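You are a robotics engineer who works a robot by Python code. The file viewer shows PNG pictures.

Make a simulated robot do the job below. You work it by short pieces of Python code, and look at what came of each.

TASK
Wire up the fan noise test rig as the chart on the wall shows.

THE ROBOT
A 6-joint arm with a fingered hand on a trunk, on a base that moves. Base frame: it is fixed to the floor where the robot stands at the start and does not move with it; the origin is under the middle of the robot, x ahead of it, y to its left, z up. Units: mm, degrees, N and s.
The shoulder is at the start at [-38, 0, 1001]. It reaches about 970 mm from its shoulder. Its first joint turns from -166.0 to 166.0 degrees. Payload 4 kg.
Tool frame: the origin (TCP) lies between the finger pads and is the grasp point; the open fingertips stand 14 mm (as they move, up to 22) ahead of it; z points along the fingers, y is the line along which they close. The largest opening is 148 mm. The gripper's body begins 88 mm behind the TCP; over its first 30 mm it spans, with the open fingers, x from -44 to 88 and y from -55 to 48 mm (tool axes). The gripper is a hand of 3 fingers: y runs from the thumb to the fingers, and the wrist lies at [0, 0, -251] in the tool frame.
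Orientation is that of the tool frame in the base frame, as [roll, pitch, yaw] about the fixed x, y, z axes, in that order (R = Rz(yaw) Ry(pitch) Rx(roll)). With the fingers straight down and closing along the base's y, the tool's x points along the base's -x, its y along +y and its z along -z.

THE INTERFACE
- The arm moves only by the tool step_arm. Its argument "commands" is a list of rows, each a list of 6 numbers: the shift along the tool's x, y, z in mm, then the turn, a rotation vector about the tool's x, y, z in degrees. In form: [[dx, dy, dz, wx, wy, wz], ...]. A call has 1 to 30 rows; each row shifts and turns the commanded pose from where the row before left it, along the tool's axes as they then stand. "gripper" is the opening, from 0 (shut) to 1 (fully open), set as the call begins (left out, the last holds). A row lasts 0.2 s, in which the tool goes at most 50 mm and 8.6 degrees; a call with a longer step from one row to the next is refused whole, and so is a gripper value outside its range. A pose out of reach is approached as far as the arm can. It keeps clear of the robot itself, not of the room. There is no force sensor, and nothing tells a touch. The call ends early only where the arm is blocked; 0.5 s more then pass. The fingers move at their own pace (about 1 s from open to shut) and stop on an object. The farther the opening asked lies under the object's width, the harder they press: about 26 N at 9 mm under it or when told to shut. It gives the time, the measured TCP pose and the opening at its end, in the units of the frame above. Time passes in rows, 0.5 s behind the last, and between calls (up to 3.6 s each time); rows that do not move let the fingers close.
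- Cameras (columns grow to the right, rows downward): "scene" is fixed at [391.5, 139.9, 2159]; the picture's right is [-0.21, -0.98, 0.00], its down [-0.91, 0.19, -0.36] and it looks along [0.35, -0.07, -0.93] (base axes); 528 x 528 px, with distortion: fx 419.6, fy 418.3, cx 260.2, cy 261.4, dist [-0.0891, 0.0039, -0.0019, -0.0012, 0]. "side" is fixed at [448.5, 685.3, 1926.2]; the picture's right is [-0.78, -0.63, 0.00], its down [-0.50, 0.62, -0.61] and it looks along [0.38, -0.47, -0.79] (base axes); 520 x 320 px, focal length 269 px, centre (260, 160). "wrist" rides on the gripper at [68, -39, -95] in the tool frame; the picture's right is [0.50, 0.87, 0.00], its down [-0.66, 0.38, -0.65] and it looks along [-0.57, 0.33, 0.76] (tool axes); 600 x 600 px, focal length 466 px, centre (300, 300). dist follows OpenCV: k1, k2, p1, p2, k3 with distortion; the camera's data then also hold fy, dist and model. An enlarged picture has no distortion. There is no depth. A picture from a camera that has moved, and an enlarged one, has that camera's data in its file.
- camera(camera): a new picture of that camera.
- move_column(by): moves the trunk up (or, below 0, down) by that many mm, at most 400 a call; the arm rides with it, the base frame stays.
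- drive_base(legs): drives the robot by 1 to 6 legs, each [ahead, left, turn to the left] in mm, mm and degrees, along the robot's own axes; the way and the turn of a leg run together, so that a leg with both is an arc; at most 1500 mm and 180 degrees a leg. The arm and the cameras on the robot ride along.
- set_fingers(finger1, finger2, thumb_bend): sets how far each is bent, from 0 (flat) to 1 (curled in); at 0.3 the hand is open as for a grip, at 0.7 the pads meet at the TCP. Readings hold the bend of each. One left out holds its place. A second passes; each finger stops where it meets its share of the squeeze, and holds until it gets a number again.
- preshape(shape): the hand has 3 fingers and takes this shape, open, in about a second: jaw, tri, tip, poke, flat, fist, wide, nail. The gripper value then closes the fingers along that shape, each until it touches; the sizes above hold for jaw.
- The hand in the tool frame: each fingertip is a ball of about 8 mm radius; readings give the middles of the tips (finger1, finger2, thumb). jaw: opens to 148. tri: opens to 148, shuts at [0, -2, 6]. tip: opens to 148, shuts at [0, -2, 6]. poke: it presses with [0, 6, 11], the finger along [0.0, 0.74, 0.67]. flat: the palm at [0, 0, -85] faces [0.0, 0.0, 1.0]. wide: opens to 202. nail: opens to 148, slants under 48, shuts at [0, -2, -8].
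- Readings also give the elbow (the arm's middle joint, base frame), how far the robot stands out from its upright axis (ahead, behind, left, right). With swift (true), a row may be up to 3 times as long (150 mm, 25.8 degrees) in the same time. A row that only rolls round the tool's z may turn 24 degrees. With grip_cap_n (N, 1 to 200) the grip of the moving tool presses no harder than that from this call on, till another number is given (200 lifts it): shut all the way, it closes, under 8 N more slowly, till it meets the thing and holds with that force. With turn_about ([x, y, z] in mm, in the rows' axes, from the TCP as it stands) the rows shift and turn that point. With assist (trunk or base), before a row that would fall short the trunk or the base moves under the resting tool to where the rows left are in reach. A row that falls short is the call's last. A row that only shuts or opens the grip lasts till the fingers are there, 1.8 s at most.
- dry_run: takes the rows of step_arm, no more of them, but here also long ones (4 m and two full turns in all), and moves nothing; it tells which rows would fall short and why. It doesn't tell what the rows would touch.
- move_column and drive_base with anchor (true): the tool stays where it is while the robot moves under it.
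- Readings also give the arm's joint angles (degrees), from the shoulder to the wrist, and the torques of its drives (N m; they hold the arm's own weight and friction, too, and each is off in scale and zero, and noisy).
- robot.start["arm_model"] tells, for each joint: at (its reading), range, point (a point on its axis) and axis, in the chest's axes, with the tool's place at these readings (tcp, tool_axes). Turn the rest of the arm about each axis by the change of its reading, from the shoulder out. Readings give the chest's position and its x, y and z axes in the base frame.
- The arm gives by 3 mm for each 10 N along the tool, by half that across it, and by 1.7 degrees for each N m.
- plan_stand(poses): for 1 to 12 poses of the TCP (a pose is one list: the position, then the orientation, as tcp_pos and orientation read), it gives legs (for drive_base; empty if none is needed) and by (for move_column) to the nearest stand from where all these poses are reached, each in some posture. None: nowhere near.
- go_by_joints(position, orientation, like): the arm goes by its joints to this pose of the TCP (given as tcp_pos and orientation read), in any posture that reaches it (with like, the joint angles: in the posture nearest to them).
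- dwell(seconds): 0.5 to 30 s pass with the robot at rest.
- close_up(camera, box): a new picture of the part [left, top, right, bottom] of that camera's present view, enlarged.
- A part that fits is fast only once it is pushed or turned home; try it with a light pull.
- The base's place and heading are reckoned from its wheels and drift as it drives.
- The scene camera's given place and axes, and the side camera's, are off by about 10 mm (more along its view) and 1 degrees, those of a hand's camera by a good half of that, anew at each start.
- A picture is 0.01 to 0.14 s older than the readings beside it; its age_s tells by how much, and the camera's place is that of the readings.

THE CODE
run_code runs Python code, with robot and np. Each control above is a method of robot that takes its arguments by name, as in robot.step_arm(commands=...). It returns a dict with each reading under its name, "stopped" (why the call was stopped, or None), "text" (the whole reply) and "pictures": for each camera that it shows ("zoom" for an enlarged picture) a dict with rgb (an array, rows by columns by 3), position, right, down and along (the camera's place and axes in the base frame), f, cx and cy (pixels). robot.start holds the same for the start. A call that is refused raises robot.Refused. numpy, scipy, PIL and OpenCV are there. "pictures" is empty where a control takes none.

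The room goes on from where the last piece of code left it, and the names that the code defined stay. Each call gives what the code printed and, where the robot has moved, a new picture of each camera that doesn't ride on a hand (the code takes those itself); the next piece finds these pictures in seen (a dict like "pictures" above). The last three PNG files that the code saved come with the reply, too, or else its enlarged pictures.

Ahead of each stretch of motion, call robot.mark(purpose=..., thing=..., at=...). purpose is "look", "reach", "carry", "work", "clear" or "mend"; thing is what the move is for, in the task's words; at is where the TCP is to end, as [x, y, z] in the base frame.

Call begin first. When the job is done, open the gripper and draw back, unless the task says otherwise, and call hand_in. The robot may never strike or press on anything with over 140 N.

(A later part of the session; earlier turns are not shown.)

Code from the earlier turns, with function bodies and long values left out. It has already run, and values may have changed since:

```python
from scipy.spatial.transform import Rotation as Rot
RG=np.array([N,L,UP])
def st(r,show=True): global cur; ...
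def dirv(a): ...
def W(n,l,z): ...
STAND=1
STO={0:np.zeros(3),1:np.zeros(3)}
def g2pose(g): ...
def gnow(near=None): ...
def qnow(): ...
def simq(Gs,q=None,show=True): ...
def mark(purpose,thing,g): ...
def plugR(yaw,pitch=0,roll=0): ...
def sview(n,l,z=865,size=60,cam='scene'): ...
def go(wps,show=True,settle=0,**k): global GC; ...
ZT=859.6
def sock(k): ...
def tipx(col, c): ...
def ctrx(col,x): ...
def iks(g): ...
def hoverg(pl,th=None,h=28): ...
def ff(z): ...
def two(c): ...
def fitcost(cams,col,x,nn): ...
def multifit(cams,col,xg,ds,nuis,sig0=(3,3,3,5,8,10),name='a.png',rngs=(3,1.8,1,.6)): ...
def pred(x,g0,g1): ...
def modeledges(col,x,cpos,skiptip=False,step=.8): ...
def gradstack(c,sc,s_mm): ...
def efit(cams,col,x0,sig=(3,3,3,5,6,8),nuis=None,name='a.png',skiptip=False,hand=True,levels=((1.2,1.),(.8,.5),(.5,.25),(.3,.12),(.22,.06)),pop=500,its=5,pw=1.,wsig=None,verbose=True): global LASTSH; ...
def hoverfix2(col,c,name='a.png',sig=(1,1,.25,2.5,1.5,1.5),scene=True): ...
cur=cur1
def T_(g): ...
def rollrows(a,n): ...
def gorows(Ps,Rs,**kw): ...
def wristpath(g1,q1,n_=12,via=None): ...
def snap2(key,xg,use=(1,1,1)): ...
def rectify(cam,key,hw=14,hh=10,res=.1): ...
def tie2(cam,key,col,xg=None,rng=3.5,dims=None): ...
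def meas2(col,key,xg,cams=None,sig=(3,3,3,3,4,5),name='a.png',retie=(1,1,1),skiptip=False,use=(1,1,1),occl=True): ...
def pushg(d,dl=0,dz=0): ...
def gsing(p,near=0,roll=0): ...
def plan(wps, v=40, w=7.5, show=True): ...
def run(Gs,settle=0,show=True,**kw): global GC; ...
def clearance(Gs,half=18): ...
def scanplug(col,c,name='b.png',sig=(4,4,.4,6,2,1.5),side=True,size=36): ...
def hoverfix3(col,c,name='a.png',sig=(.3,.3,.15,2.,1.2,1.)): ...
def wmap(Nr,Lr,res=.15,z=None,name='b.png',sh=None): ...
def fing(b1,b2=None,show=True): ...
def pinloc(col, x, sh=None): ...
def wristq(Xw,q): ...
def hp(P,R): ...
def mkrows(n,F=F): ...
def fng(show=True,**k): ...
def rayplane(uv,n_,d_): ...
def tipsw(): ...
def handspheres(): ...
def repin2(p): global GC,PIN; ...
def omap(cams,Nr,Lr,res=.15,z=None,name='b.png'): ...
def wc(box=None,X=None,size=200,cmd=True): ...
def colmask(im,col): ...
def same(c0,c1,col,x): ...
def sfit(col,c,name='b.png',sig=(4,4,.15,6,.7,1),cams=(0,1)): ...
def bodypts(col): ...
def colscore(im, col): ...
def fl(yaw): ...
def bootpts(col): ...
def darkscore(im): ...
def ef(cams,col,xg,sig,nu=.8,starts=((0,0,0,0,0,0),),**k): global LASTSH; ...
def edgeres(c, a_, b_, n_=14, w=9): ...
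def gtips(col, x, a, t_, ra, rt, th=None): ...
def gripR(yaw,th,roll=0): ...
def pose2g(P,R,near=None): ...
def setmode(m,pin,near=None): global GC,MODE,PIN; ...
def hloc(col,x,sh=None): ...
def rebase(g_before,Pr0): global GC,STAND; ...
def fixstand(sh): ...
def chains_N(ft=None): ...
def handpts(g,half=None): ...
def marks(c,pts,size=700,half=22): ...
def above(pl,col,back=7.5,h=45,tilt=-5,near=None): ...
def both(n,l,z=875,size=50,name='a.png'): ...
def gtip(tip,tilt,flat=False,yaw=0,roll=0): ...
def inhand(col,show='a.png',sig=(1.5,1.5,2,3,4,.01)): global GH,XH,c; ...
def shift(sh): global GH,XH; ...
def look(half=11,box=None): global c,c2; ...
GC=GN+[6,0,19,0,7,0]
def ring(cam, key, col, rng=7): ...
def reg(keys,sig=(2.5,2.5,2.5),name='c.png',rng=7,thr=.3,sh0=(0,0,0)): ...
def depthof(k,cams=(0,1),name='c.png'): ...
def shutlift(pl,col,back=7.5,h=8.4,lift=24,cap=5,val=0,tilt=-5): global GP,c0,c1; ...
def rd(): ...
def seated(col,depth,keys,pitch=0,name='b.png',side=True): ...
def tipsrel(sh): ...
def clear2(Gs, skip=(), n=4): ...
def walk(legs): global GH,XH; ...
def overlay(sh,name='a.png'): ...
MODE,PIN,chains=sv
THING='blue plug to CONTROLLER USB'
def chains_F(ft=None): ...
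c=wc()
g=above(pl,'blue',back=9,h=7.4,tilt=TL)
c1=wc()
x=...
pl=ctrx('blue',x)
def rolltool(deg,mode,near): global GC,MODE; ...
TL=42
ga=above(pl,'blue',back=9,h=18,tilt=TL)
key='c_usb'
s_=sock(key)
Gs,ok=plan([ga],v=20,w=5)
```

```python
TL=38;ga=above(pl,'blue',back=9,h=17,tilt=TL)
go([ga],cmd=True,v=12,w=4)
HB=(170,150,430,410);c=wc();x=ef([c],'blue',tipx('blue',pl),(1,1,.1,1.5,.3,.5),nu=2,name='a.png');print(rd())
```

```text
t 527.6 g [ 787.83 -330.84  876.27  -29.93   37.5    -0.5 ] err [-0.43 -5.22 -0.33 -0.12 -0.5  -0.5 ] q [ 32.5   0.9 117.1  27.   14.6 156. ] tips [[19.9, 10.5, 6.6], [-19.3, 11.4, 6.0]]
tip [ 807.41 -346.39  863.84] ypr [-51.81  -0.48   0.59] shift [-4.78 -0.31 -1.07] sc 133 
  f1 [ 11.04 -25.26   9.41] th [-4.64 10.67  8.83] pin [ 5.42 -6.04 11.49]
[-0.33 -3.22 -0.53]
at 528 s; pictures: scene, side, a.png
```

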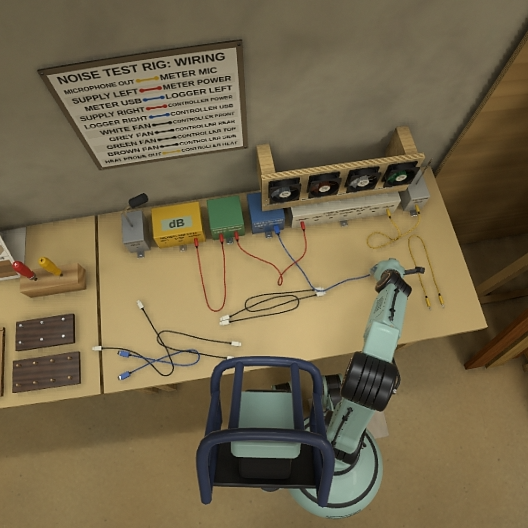

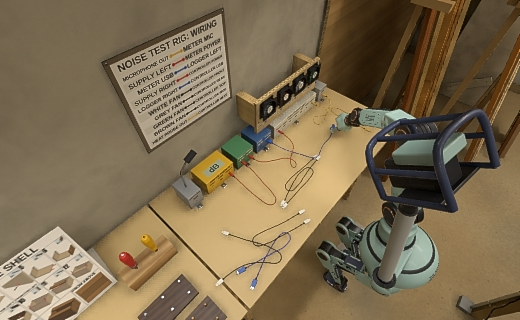

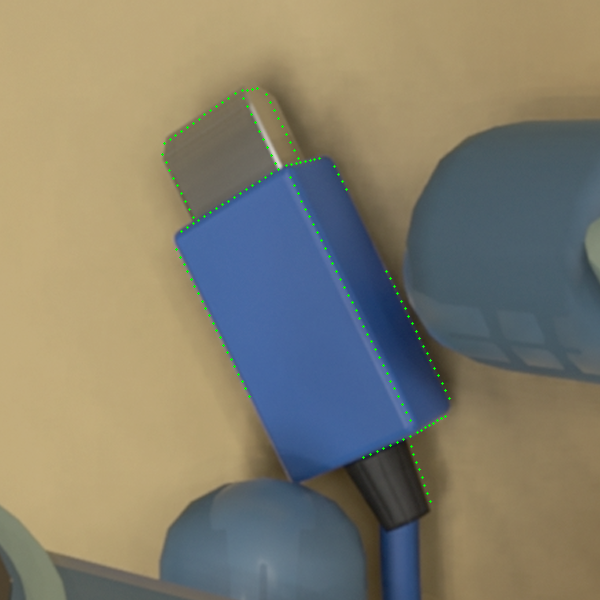

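```python
x=ef([c],'blue',x,(4,4,.1,3,.3,.5),nu=1.0,name='a.png');pl=ctrx('blue',x);print(pl)
for h_ in (-33,-36,-40,-52):
    for t in (38,44,50):
        g=above(pl,'blue',back=9,h=8.8,tilt=t);g[3]=h_;print(h_,t,iks(g))
```

```text
tip [ 811.59 -346.3   863.89] ypr [-52.29  -0.36   0.86] shift [-0.45 -0.05 -1.13] sc 385 
  f1 [ 11.23 -25.2    9.48] th [-4.75 10.6   8.76] pin [ 5.45 -6.02 11.48]
[ 797.83 -328.5   -52.29]
-33 38 [[30, 2, 118, -164, -12, -9], [30, 2, 117, 16, 12, 171]]
-33 44 [[30, 1, 122, -127, -3, -46], [30, 1, 122, 53, 3, 134]]
-33 50 [[29, 0, 127, -5, -9, -168]]
-36 38 [[29, 2, 117, 2, 12, -172]]
-36 44 [[28, 1, 122, -31, 2, -138], [28, 1, 122, 149, -2, 42]]
-36 50 [[27, 0, 127, -159, 9, -10], [27, 0, 127, 21, -9, 170]]
-40 38 [[27, 2, 117, -15, 13, -152]]
-40 44 [[26, 1, 122, -61, 6, -105], [26, 1, 122, 119, -6, 75]]
-40 50 [[25, 0, 126, -131, 10, -35], [25, 0, 126, 49, -10, 145]]
-52 38 [[23, 3, 114, -40, 21, -115], [23, 3, 114, 140, -21, 65]]
-52 44 [[21, 2, 119, -66, 19, -88], [21, 2, 119, 114, -19, 92]]
-52 50 [[19, 2, 123, -93, 22, -60], [19, 2, 123, 87, -22, 120]]
at 528 s; pictures: a.png
```

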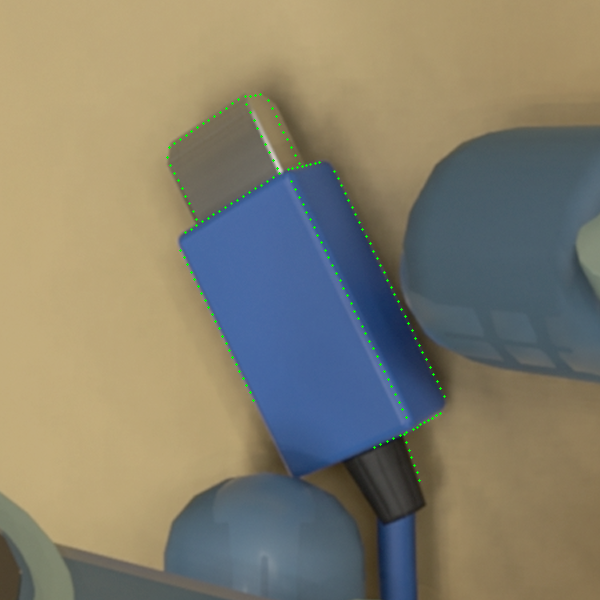

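```python
GC[:3]+=LASTSH
g=above(pl,'blue',back=11,h=8.9,tilt=TL);g[3]=-31;print(iks(g),g-GC)
go([(g+GC)/2*[1,1,0,1,1,1]+[0,0,GC[2]+3,0,0,0],g+[0,0,9,0,0,0],g],cmd=True,v=6,w=4)
c=wc();x=ef([c],'blue',tipx('blue',pl),(1,1,.1,3,.3,.5),nu=1.2,name='a.png');print(rd())
```

```text
[[31, 2, 117, -156, -12, -19], [31, 2, 117, 24, 12, 161]] [ 8.25 -0.54 -6.97 -1.19  0.    0.  ]
t 529.1 g [ 795.39 -330.93  870.15  -30.93   38.2    -0.2 ] err [-0.67 -4.72  1.65  0.07  0.2  -0.2 ] q [ 31.4   2.2 116.6  24.6  12.8 160. ] tips [[20.5, 10.0, 5.2], [-19.1, 9.9, 6.1]]
tip [ 811.05 -347.35  864.08] ypr [-55.03  -0.04   0.38] shift [-0.51  0.46  1.13] sc 307 
  f1 [ 15.91 -20.02   4.76] th [ 0.36 16.4   3.86] pin [ 9.81 -0.29  5.53]
[-0.57 -2.72  1.45]
at 529 s; pictures: scene, side, a.png
```

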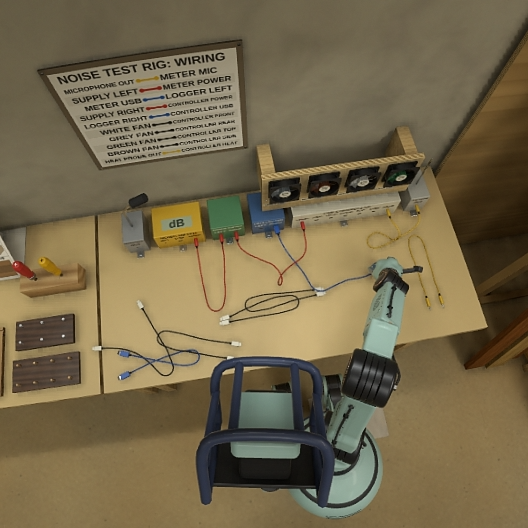

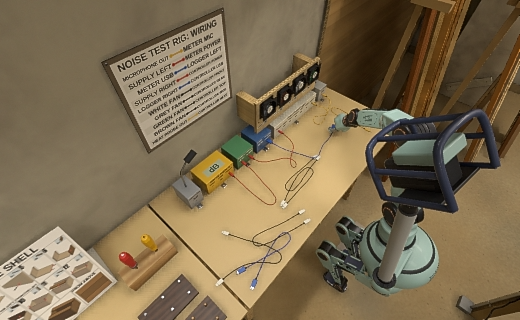

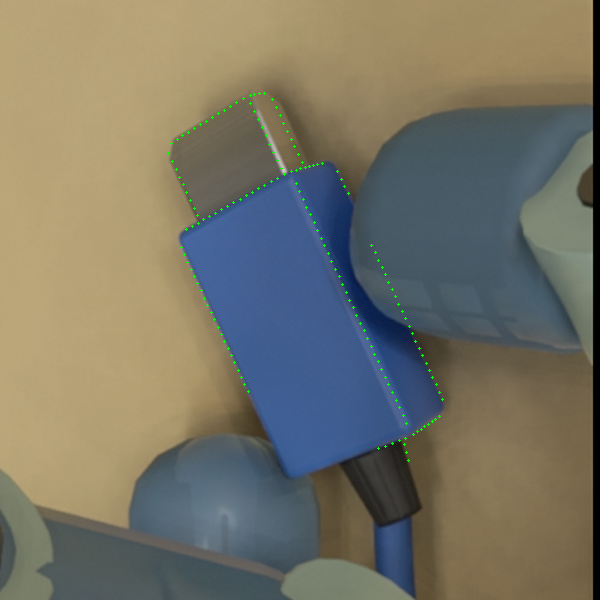

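```python
GC[:3]+=LASTSH;pl=ctrx('blue',x)
g=GC+np.r_[4.2*dirv(-22)[:2],-.8,0,0,0];go([g],cmd=True,v=7)
fing(.668);robot.dwell(seconds=.5)
c=wc();x=ef([c],'blue',tipx('blue',pl+[0,0,12]),(2,2,1.5,10,4,3),nu=.3,name='a.png',starts=((0,0,0,0,0,0),(2,4,0,10,0,0),(-2,-4,0,-10,0,0)))
```

```text
t 530.0 g [ 799.16 -331.69  869.27  -31.03   37.7    -0.3 ] err [-0.28 -4.37  0.44 -0.03 -0.3  -0.3 ] q [ 31.3   2.9 115.6  22.5  13.4 162.1] tips [[20.1, 7.1, 5.9], [-20.6, 9.8, 4.0]]
t 531.3 bend [0.65, 0.65] [[15.5, 10.9, 4.1], [-14.7, 8.0, 6.1]]
tip [ 821.63 -337.95  864.83] ypr [-27.68   1.18  -0.89] shift [-0.12  0.1   0.04] sc 216 
  f1 [  7.   -16.18   3.79] th [12.26 13.76  4.36] pin [11.75 -0.93  4.53]
at 532 s; pictures: scene, side, a.png
```

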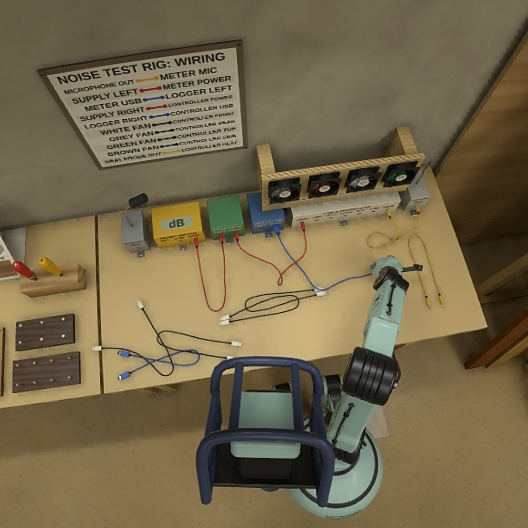

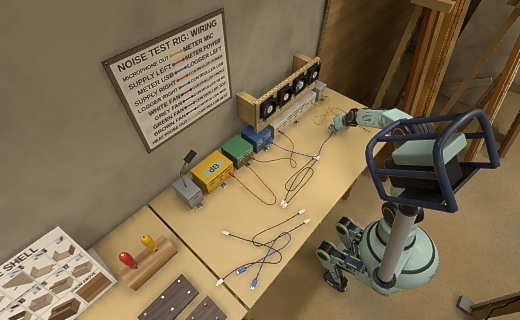

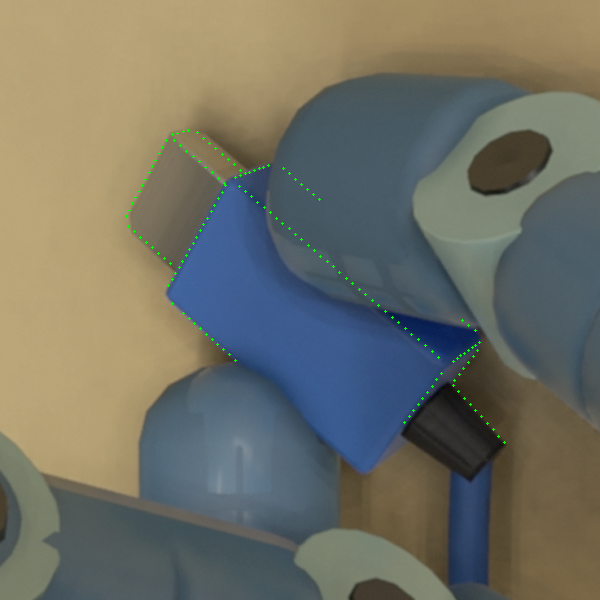

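```python
XH,GH=x.copy(),GC.copy();c1=c
mark('carry',THING,np.r_[958,-129.5,903,0,TL,0])
Gs,ok=plan([GC+[0,0,24,2,0,0]],v=8);run(Gs)
x=inhand('blue',sig=(1.5,1.5,3,3,8,4));print(same(c1,c,'blue',pred(x,GC,GC)),cur['fingertips'])
```

```text
5 rows 1 0 every row is in reach []
t 533.2 g [ 799.22 -331.58  891.56  -29.03   37.8    -0.4 ] err [-0.22 -4.26 -1.27 -0.03 -0.2  -0.4 ] q [ 32.5   1.1 113.9  24.9  17.3 157.6] tips [[13.5, 7.2, 5.9], [-10.6, 8.0, 6.2]]
tip [ 813.96 -335.01  863.9 ] ypr [-27.19 -34.71  -7.05] shift [ 0.01 -0.    0.02] sc -166 
  f1 [  6.07 -14.98  12.78] th [ 6.74  8.99 15.32] pin [ 6.42 -1.57 14.37]
0.04370040221763235 [[13.5, 7.2, 5.9], [-10.6, 8.0, 6.2], [-0.4, 27.5, -37.8]]
at 533 s; pictures: scene, side, a.png
```

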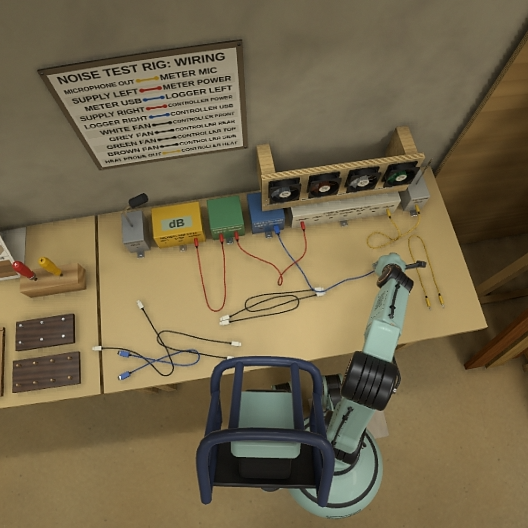

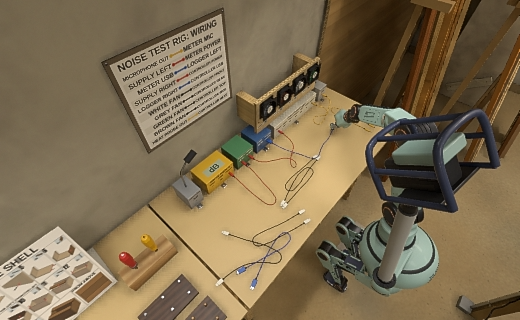

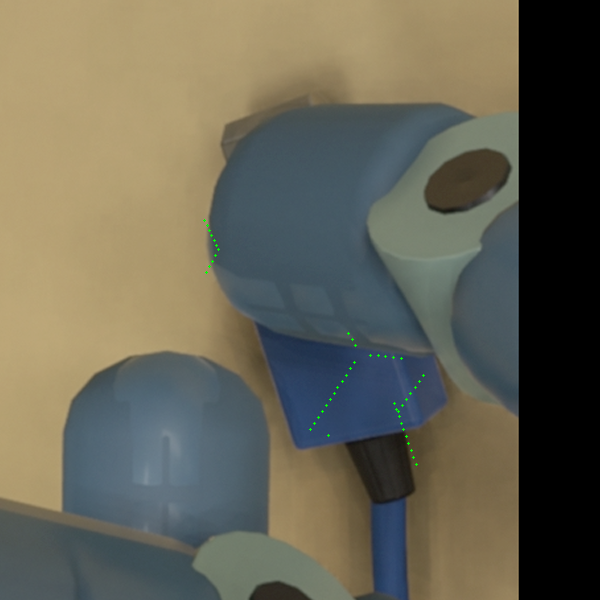

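```python
mark('mend','blue plug, gripped anew with the nails',np.r_[797,-325,ZT+8,-58,-5,0])
Gs,ok=plan([GC+[0,0,30,4,-8,0]],v=16);run(Gs,gripper=.3,grip_cap_n=6);print(cur['fingertips'])
rolltool(-180,'F',-25);repin2((0,7.5,-8));chains=chains_N;print(GC,cur['fingertips'])
cw=wc(X=W(797,-328,864),size=140);cs=sview(797,-328,865,24,'side')
x=ef([cw,cs],'blue',tipx('blue',(797,-328,-60)),(4,4,.2,8,.5,1),nu=1.5,name='b.png');pl=ctrx('blue',x);print(pl)
```

```text
2 rows 1 0 every row is in reach []
t 534.0 g [ 798.71 -332.33  921.98  -24.73   29.5    -0.4 ] err [-0.73 -5.01 -0.85  0.27 -0.5  -0.4 ] q [ 34.3   2.4 103.4  18.4  34.8 160.3] tips [[25.9, 14.2, -6.8], [-25.2, 15.6, -7.8]]
[[25.9, 14.2, -6.8], [-25.2, 15.6, -7.8], [0.2, -29.0, -8.6]]
None [ 811.21 -332.81  930.33  -25.     30.      0.  ] [-0.64 -4.89 -1.18 -0.03  0.   -0.3 ] [ 34.3   2.2 103.8  19.   34.3 -20.1]
[ 804.87 -329.85  942.46  -25.     30.      0.  ] [[25.9, 14.2, -6.8], [-25.2, 15.6, -7.8], [0.0, -30.7, -7.4]]
tip [ 810.2  -345.25  863.57] ypr [-61.05  -0.91  -0.16] shift [0. 0. 0.] sc 661 
  f1 [ 8.99 27.26 80.85] th [ 39.61 -13.64  82.79] pin [19.09  2.56 78.63]
[ 799.31 -325.56  -61.05]
at 536 s; pictures: scene, side, b.png
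```

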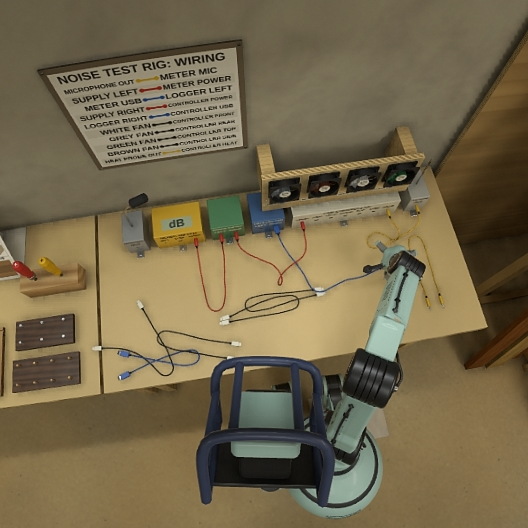

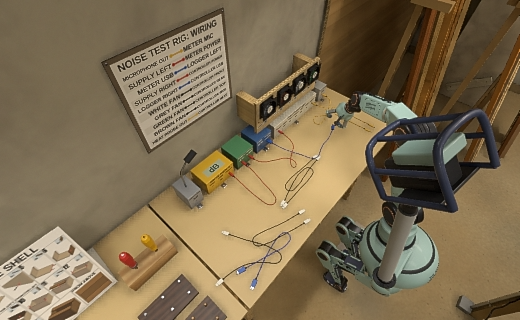

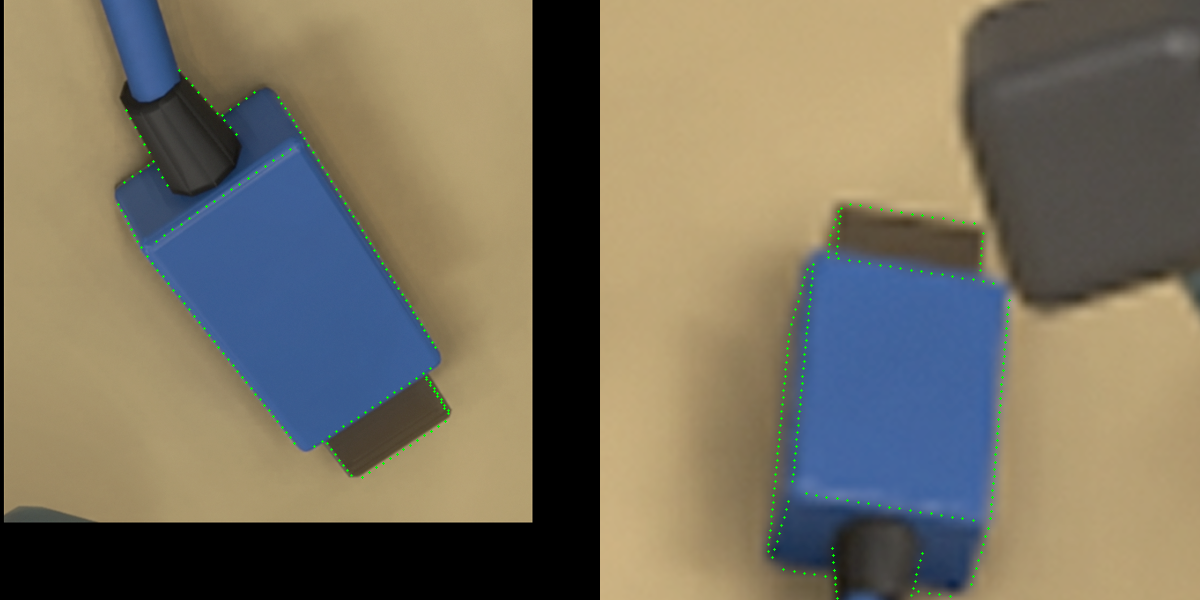

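```python
ga=above(pl,'blue',back=6.5,h=17)
Gs,ok=plan([ga+[0,0,26,6,8,0],ga],v=25,w=8);print(clear2(Gs))
run(Gs,gripper=.22);HB=(190,160,490,460)
c=wc();xg=tipx('blue',pl);x=ef([c],'blue',xg,(1,1,.15,2,.5,.7),nu=2.5,name='a.png');print(rd())
```

```text
9 rows 1 0 every row is in reach []
[(6.1, 'table', 'f1tip'), (6.9, 'table', 'f2tip'), (10.7, 'table', 'thtip'), (93.5, 'table', 'body')]
t 538.2 g [ 796.79 -324.05  875.02  -60.93   -5.     -0.5 ] err [ 1.06 -4.97 -1.58  0.11 -0.   -0.5 ] q [32.  22.3 77.3  9.3 73.9 26.1] tips [[21.2, 11.6, -8.6], [-21.7, 12.9, -8.0]]
tip [ 809.98 -345.29  864.14] ypr [-61.09   0.13  -0.33] shift [ 1.28 -0.54 -0.67] sc 317 
  f1 [11.81 22.19 12.22] th [ 13.09 -20.71  11.25] pin [ 7.69  0.98 11.86]
[ 1.16 -2.97 -1.78]
at 538 s; pictures: scene, side, a.png
```

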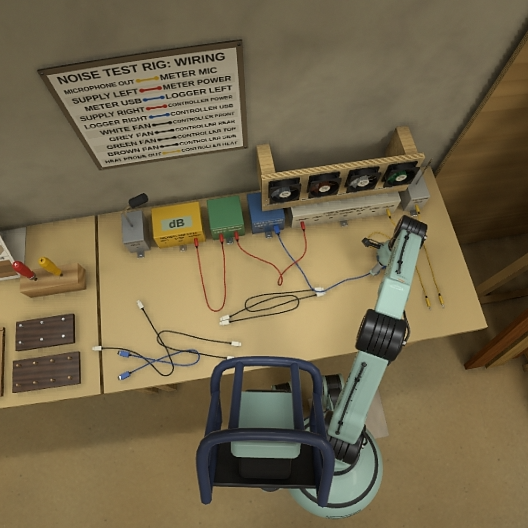

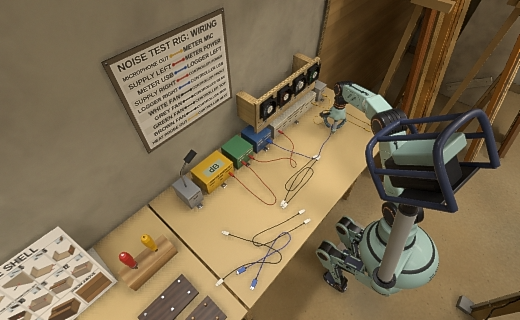

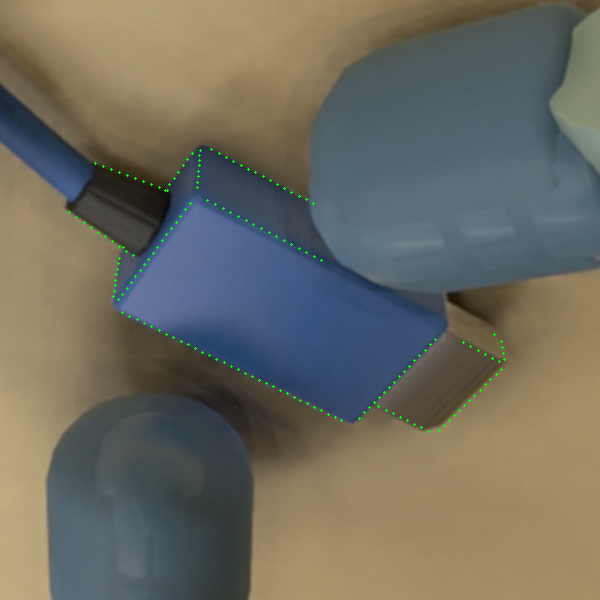

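```python
STO[STAND][:2]+=(np.array([0,1.5,0])@RG)[:2]
GC[:3]+=LASTSH;pl=ctrx('blue',x)
shutlift(pl,'blue',back=7,h=8.2,val=0.085,cap=6)
xg=tipx('blue',pl)+[0,0,24+2,0,0,0]
x=ef([c1],'blue',xg,(2,2,5,4,10,6),nu=.1,starts=((0,0,0,0,0,0),(0,0,-8,0,-15,0),(0,0,8,0,15,0)),name='a.png')
```

```text
t 539.0 g [ 794.   -322.78  869.63  -60.83   -4.9    -0.5 ] err [-1.77 -3.23  1.83  0.25  0.1  -0.5 ] q [31.9 22.4 78.4  9.4 72.7 25.9] tips [[21.2, 11.6, -8.6], [-21.7, 12.9, -8.0]]
shut 540.7 [[15.4, 7.3, -7.4], [-12.9, 4.2, -8.3], [0.5, -12.6, -9.5]] 14.1
t 542.2 g [ 794.2  -322.77  892.83  -60.83   -4.9    -0.5 ] err [-1.57 -3.22  1.03  0.25  0.1  -0.5 ] q [32.3 21.4 76.1  9.2 76.  26.1] tips [[13.4, 7.2, -7.0], [-15.5, 7.6, -6.9]]
lifted [[13.4, 7.2, -7.0], [-15.5, 7.6, -6.9], [0.4, -13.4, -6.9]] 13.3
tip [ 812.8  -348.99  885.52] ypr [-56.77  -0.49  -1.66] shift [-0.02 -0.    0.01] sc 231 
  f1 [ 3.02 15.11  5.48] th [  1.23 -13.72   4.49] pin [2.39 1.69 6.05]
at 542 s; pictures: scene, side, a.png
```

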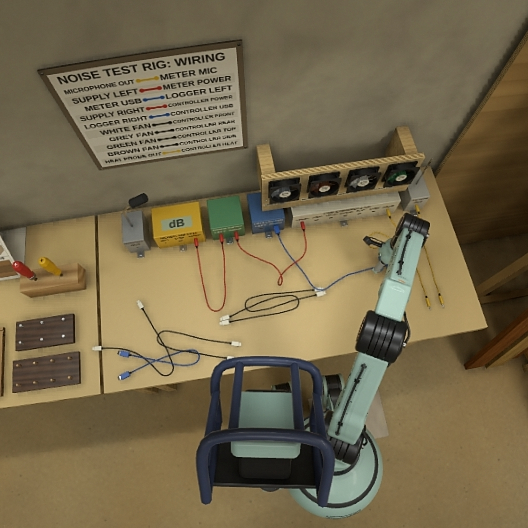

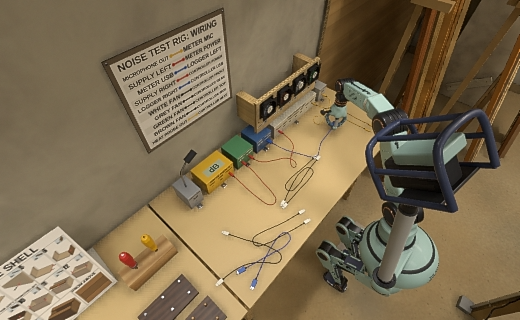

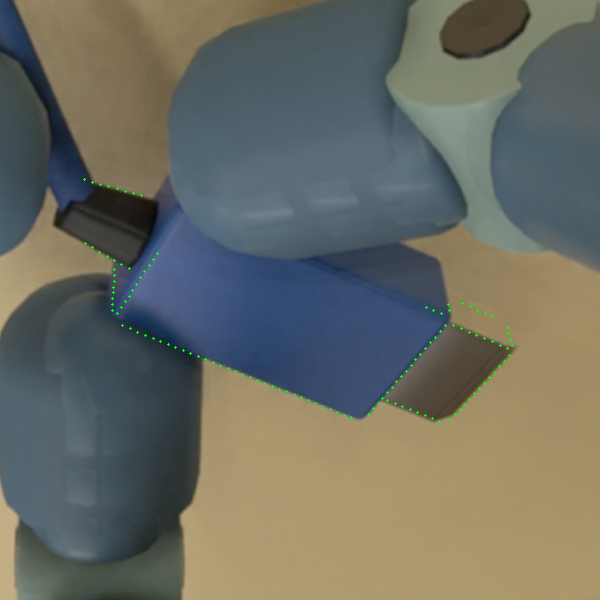

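```python
XH,GH=x.copy(),GC.copy();c2=wc();s1=same(c1,c2,'blue',XH);print(s1,cur['time'])
key='c_usb';s_=sock(key);G_=GC.copy();GC[3]=0;gp=gtip(s_+[-10,0,0],7,flat=True);GC[:]=G_;print(gp,pred(XH,GH,gp),clear2([gp+[12,0,0,0,0,0]]))
wps=[np.r_[830,-255,900,-45,0,0],np.r_[895,-160,902,-15,5,0],gp+[-14,-3,2,0,0,0],gp]
Gs,ok=plan(wps,v=30,w=7);simq(Gs);print(clear2(Gs))
if ok and s1>.9:
    mark('carry',THING,gp+[12,0,0,0,0,0]);run(Gs);c2=wc();print(same(c1,c2,'blue',XH),cur['fingertips'])
    HB=(200,170,500,470);x=inhand('blue',sig=(1.5,1.5,2,3,4,3));sh=reg(['c_usb','c_front','c_rear','c_top'],sig=(2,2,2),sh0=rd());print(rd())
```

```text
0.9221916437327996 542.2
[ 939.84 -127.77  898.69   -3.89    7.      2.53] [ 974.36 -129.49  899.64   -0.     11.66    0.  ] [(3.9, 'c_pow', 'f1dip'), (4.1, 'device', 'f1pip'), (9.8, 'device', 'f2pip'), (25.6, 'fans', 'wrist')]
11 rows 1 0 every row is in reach []
n 11 end q [ 8. 25. 66.  5. 69. -6.] min [ 8. 17. 66.  2. 67. -7.] max [30. 25. 80.  9. 74. 25.] step [4. 2. 4. 2. 2. 6.] err 0.0
[(4.7, 'c_pow', 'f1dip'), (16.1, 'device', 'f1pip'), (21.8, 'device', 'f2pip'), (24.1, 'table', 'f2tip')]
t 544.9 g [ 938.32 -130.36  896.69   -4.03    6.5     2.4 ] err [-1.52 -2.59 -2.   -0.14 -0.5  -0.13] q [ 8.6 25.5 65.8  5.2 69.3 -6. ] tips [[13.9, 8.4, -6.6], [-13.9, 7.1, -7.1]]
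0.8929196897673255 [[13.9, 8.4, -6.6], [-13.9, 7.1, -7.1], [0.2, -15.1, -8.1]]
tip [ 973.72 -131.51  899.83] ypr [-4.1  11.91  2.14] shift [ 0.02  0.03 -0.02] sc 227 
  f1 [ 3.71 15.46  4.46] th [  2.3  -12.34   4.89] pin [2.86 1.55 5.84]
c_usb [0.  1.4 3. ] 0.93
c_front [0.  2.  3.1] 0.95
c_rear [0.  7.  4.1] 0.19
c_top [0.  4.2 3.4] 0.41
shift [-1.5  -0.33 -1.84] rot [ 0.03 -0.   -0.05] sd [0.71 0.52 0.64] chi 0.6
[-1.42 -0.59 -2.2 ]
at 545 s; pictures: scene, side, a.png, c.png
```

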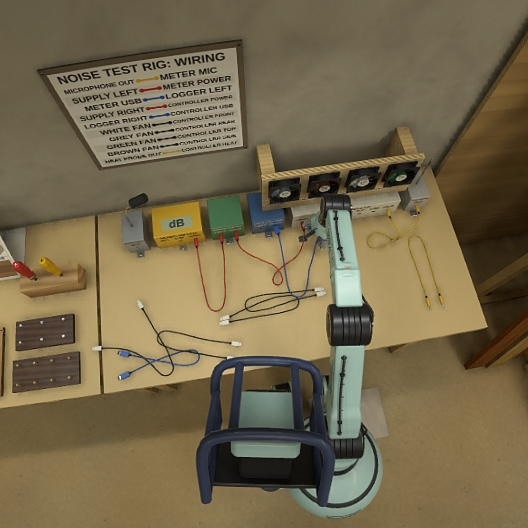

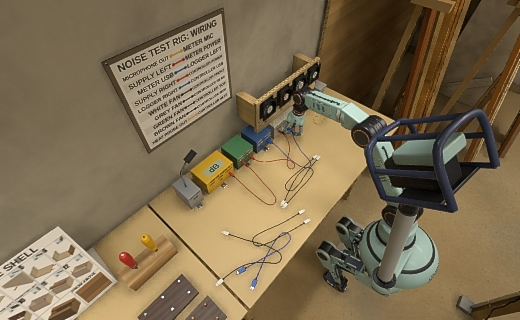

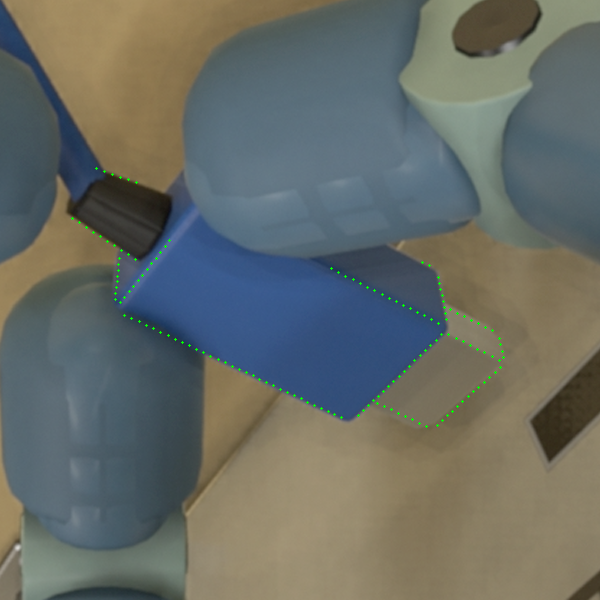

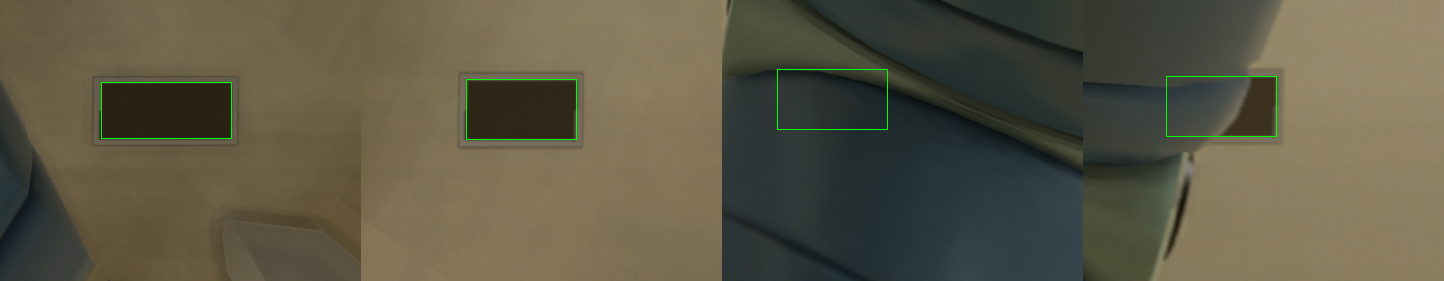

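```python
def centre(col,w=.6):
    # slide the estimate along the camera ray so that the plug sits midway between the fingers
    global XH
    loc=hloc(col,XH,np.zeros(3));off=(loc[0][1]+loc[1][1])/2;ray=XH[:3]-RG@c['position'];ray/=np.linalg.norm(ray);lat=(RG@plugR(*XH[3:]))[:,1]
    XH[:3]+=ray*w*off/(ray@lat);print('centred by',ray*w*off/(ray@lat))
centre('blue');shift(sh)
g=gtip(s_+[-2,0,-0.3],6,flat=True);print(g,pred(XH,GH,g),clear2([g+[5,0,1,0,0,0]]))
go([g+[-4,0,0,0,0,0],g],cmd=True,v=6,w=3)
look(half=13);d,sc_,v=ring(c,key,'blue');print(d,sc_,rd())
```

```text
centred by [-1.16  0.95  1.12]
[ 949.5  -128.88  897.64   -0.24    6.      0.43] [ 982.36 -129.49  899.34    0.     10.91   -0.  ] [(3.3, 'c_pow', 'f1dip'), (3.3, 'device', 'f1pip'), (3.9, 'device', 'f2pip'), (18.3, 'fans', 'wrist')]
t 546.0 g [ 948.55 -130.91  898.72   -0.63    5.8     0.3 ] err [-0.95 -2.03  1.08 -0.39 -0.2  -0.13] q [ 7.9 28.1 60.8  2.9 72.3 -8.1] tips [[13.9, 8.4, -6.6], [-13.9, 7.1, -7.1]]
[[13.9, 8.4, -6.6], [-13.9, 7.1, -7.1], [-0.8, -13.7, -7.6]]
[ 0.   1.2 -0.5] 0.6119579572277806 [-0.85 -0.03  0.88]
at 546 s; pictures: scene, side, a.png
```

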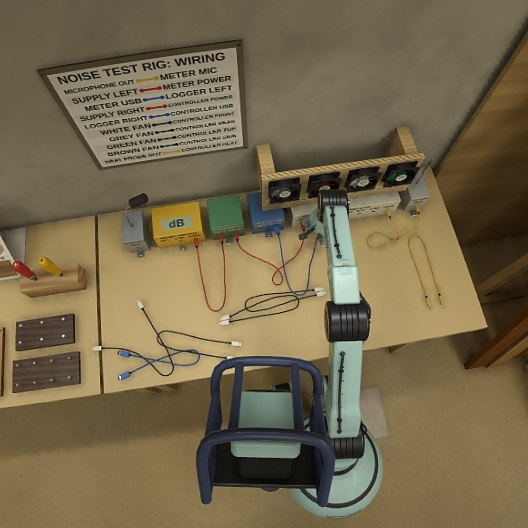

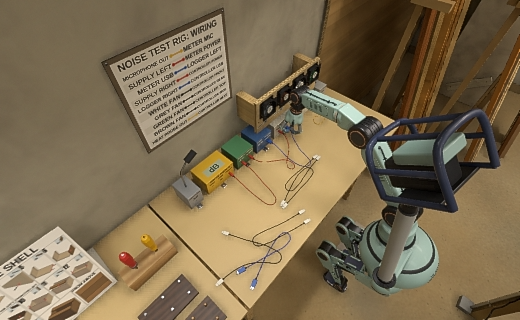

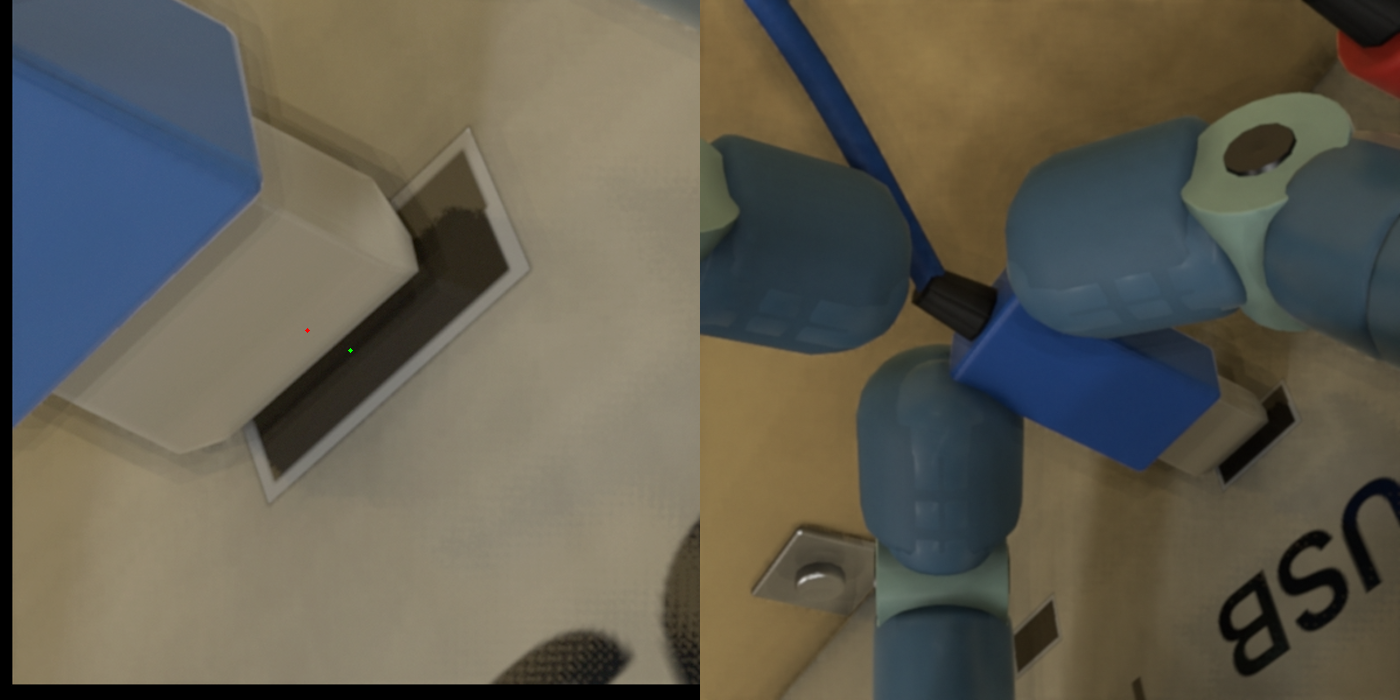

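```python
sh=reg(['c_usb','c_front','c_rear','c_top'],sig=(1.5,1.5,1.5),sh0=rd());shift(sh)
xp=pred(XH,GH,GC);c=wc();cs=sview(xp[0]-15,xp[1],xp[2],20,'side')
x=ef([c,cs],'blue',xp,(1.5,1.5,1.5,3,3,3),nu=.3,name='a.png');print('rel',x[:3]-s_,'pred',xp[:3]-s_)
x1=ef([c],'blue',xp,(1.5,1.5,1.5,3,3,3),nu=.1,name='b.png');print('rel',x1[:3]-s_)
```

```text
c_usb [ 0.   1.2 -0.5] 0.61
c_front [ 0.   1.6 -0.3] 0.91
c_rear [ 0.   2.1 -0.2] 0.21
c_top [0.  3.6 0.2] 0.92
shift [-0.96 -0.47  1.21] rot [ 0.05 -0.01 -0.08] sd [0.64 0.5  0.61] chi 1.2
tip [ 982.97 -130.9   899.85] ypr [ 0.36 10.96 -0.06] shift [0. 0. 0.] sc 259 
  f1 [ 3.36 15.65  4.17] th [  1.78 -12.14   4.6 ] pin [2.42 1.75 5.55]
rel [-1.39 -1.41  0.21] pred [-2.96 -0.47  0.91]
tip [ 982.48 -130.53  899.68] ypr [ 0.41 11.15 -0.39] shift [-0.    0.02 -0.01] sc 272 
  f1 [ 3.9  15.31  4.43] th [  2.3  -12.48   4.72] pin [2.95 1.4  5.74]
rel [-1.89 -1.05  0.04]
at 546 s; pictures: c.png, a.png, b.png
```

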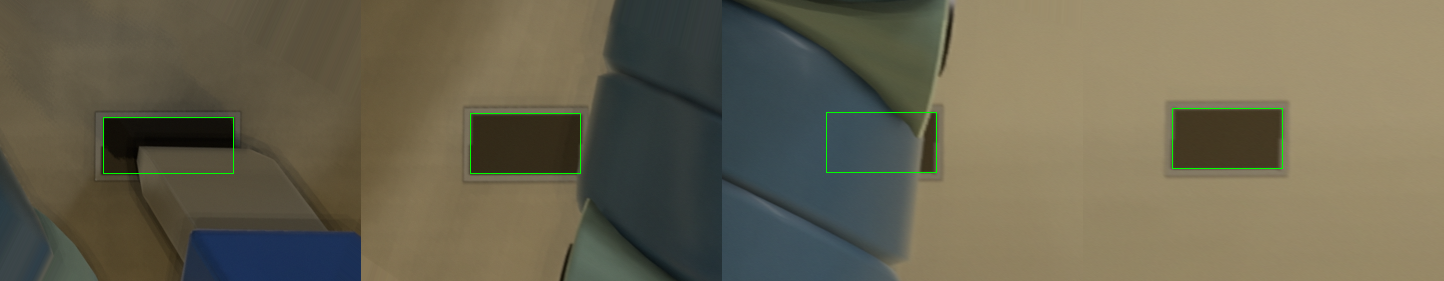

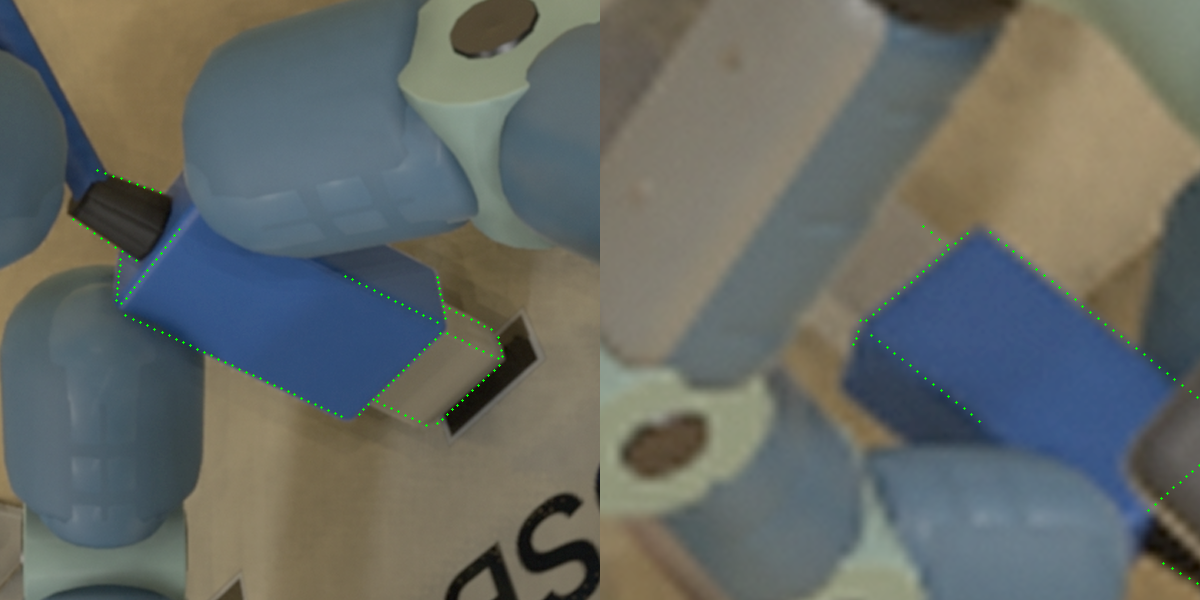

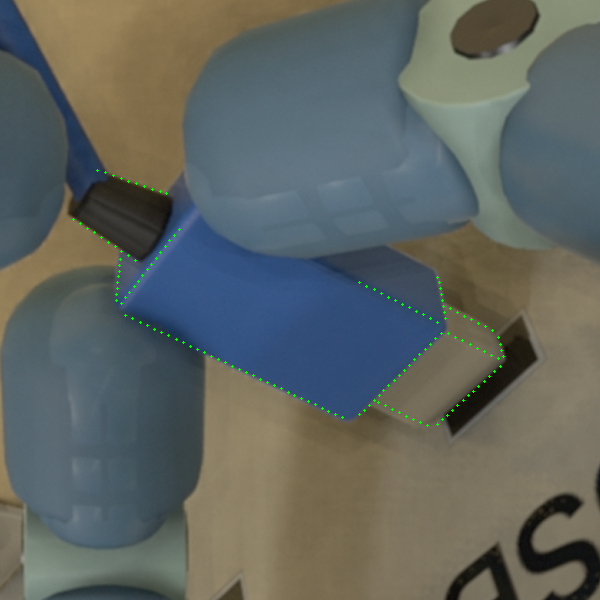

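```python
XH,GH=x.copy(),GC.copy()
mark('work','blue plug into CONTROLLER USB',GC+[12,1.5,7,0,0,0])
GN=GC+[5.2,1.6,.7,0,0,0]
go([GC+[0,1.6,-.2,0,0,0]],cmd=True,v=3)
go([GN,GN+[2,0,6,0,2,0]],cmd=True,v=3)
look(half=13);sh=reg(['c_front','c_top'],sig=(1.2,1.2,1.2),sh0=rd());print(tipsrel(sh),clear2([GC+np.r_[sh,0,0,0]]))
```

```text
t 546.7 g [ 949.54 -128.86  898.62   -0.63    5.8     0.3 ] err [ 0.99 -1.11 -0.03 -0.39 -0.2  -0.13] q [ 7.7 28.1 60.8  2.9 72.3 -8. ] tips [[13.9, 8.4, -6.6], [-13.9, 7.1, -7.1]]
t 548.2 g [ 956.21 -129.13  903.71   -0.13    7.5     0.3 ] err [ 0.46 -1.38 -1.83  0.11 -0.5  -0.13] q [ 7.8 27.8 60.5  3.2 71.2 -8.4] tips [[14.4, 6.2, -7.8], [-14.4, 6.3, -7.2]]
[[14.4, 6.2, -7.8], [-14.4, 6.3, -7.2], [-0.8, -13.7, -7.6]]
c_front [ 0.   6.7 -6.2] 0.2
c_top [0.  1.7 1.8] 0.92
shift [-0.56 -0.15 -1.23] rot [-0.05  0.01 -0.07] sd [0.72 1.09 0.71] chi 1.4
[[-30.38  16.     4.39]
 [-30.31 -12.8    3.6 ]
 [-50.12   0.9    1.31]] [(4.0, 'device', 'f1pip'), (4.4, 'c_pow', 'f1dip'), (4.4, 'device', 'f2pip'), (21.1, 'fans', 'body')]
at 548 s; pictures: scene, side, a.png, c.png
```

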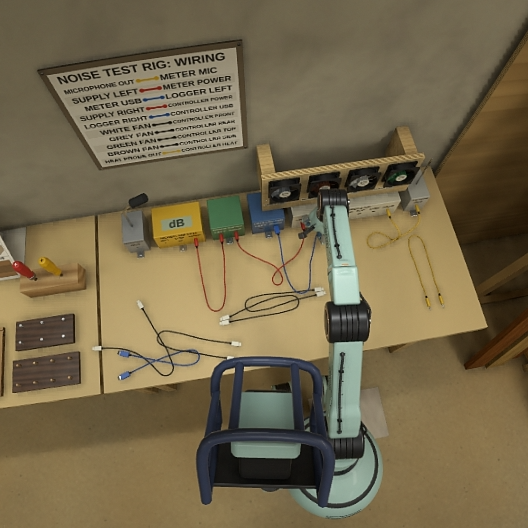

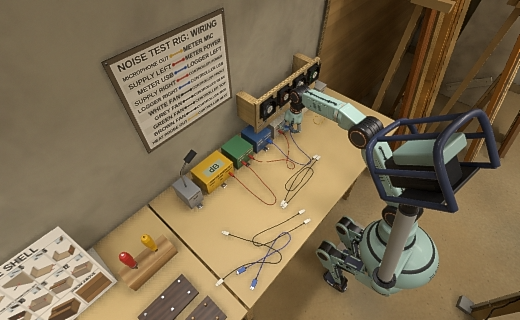

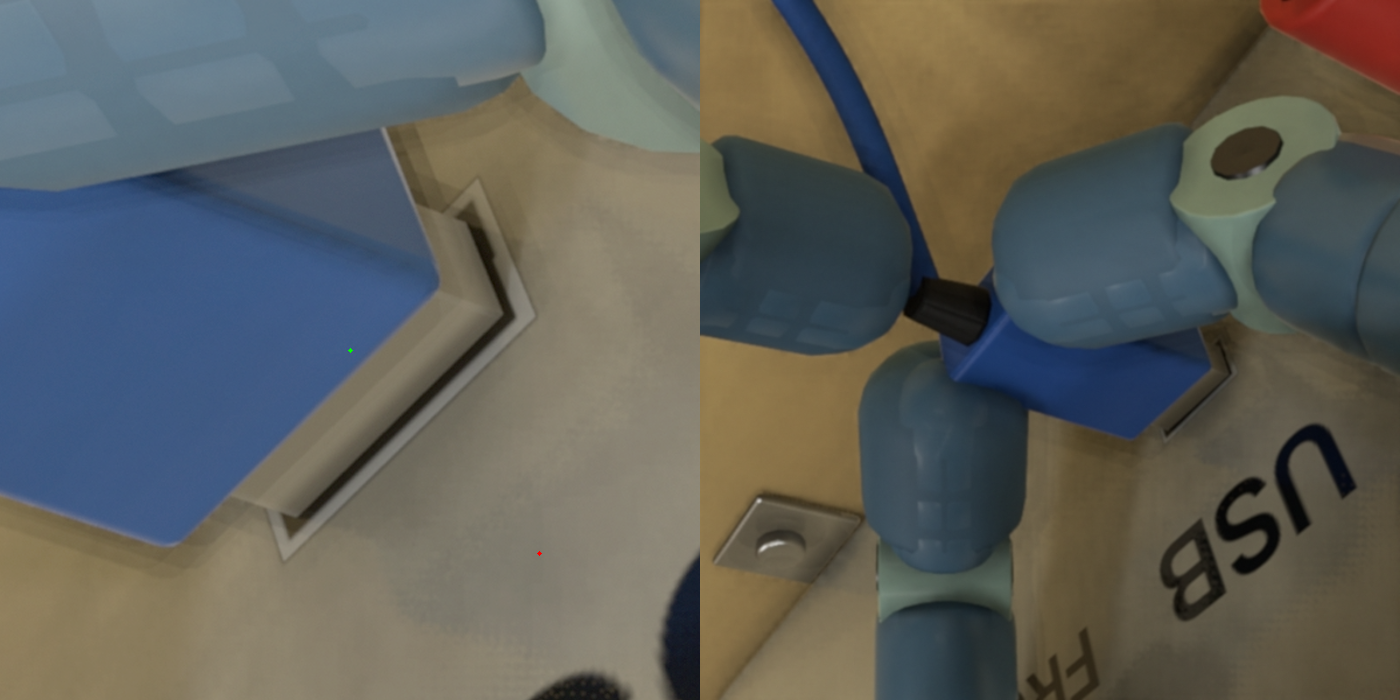

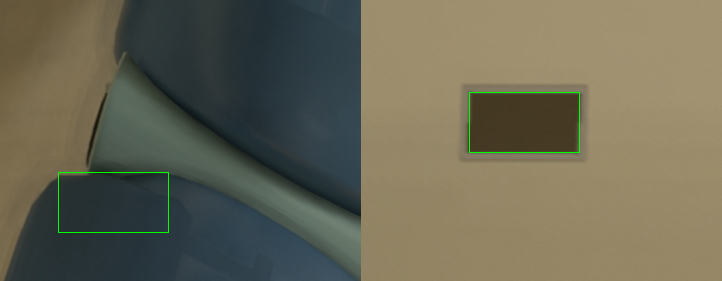

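```python
go([GC+[5.5,-.5,.5,0,4,0]],cmd=True,v=1.6,w=2,gripper=0,grip_cap_n=18);print(cur['fingertips'],tipsrel(rd()))
look(half=13)
```

```text
t 549.8 g [ 957.73 -129.53  903.61   -0.53   11.3     0.1 ] err [-3.52 -1.27 -2.43 -0.29 -0.7  -0.33] q [ 8.  25.5 65.1  3.8 65.2 -8.7] tips [[13.1, 2.8, -9.5], [-13.9, 4.5, -8.3]]
[[13.1, 2.8, -9.5], [-13.9, 4.5, -8.3], [0.1, -12.4, -8.6]] [[-31.39  15.08   4.36]
 [-29.59 -11.92   3.33]
 [-46.13   2.17   0.22]]
[[13.1, 2.8, -9.5], [-13.9, 4.5, -8.3], [0.1, -12.4, -8.6]]
at 550 s; pictures: scene, side, a.png
```

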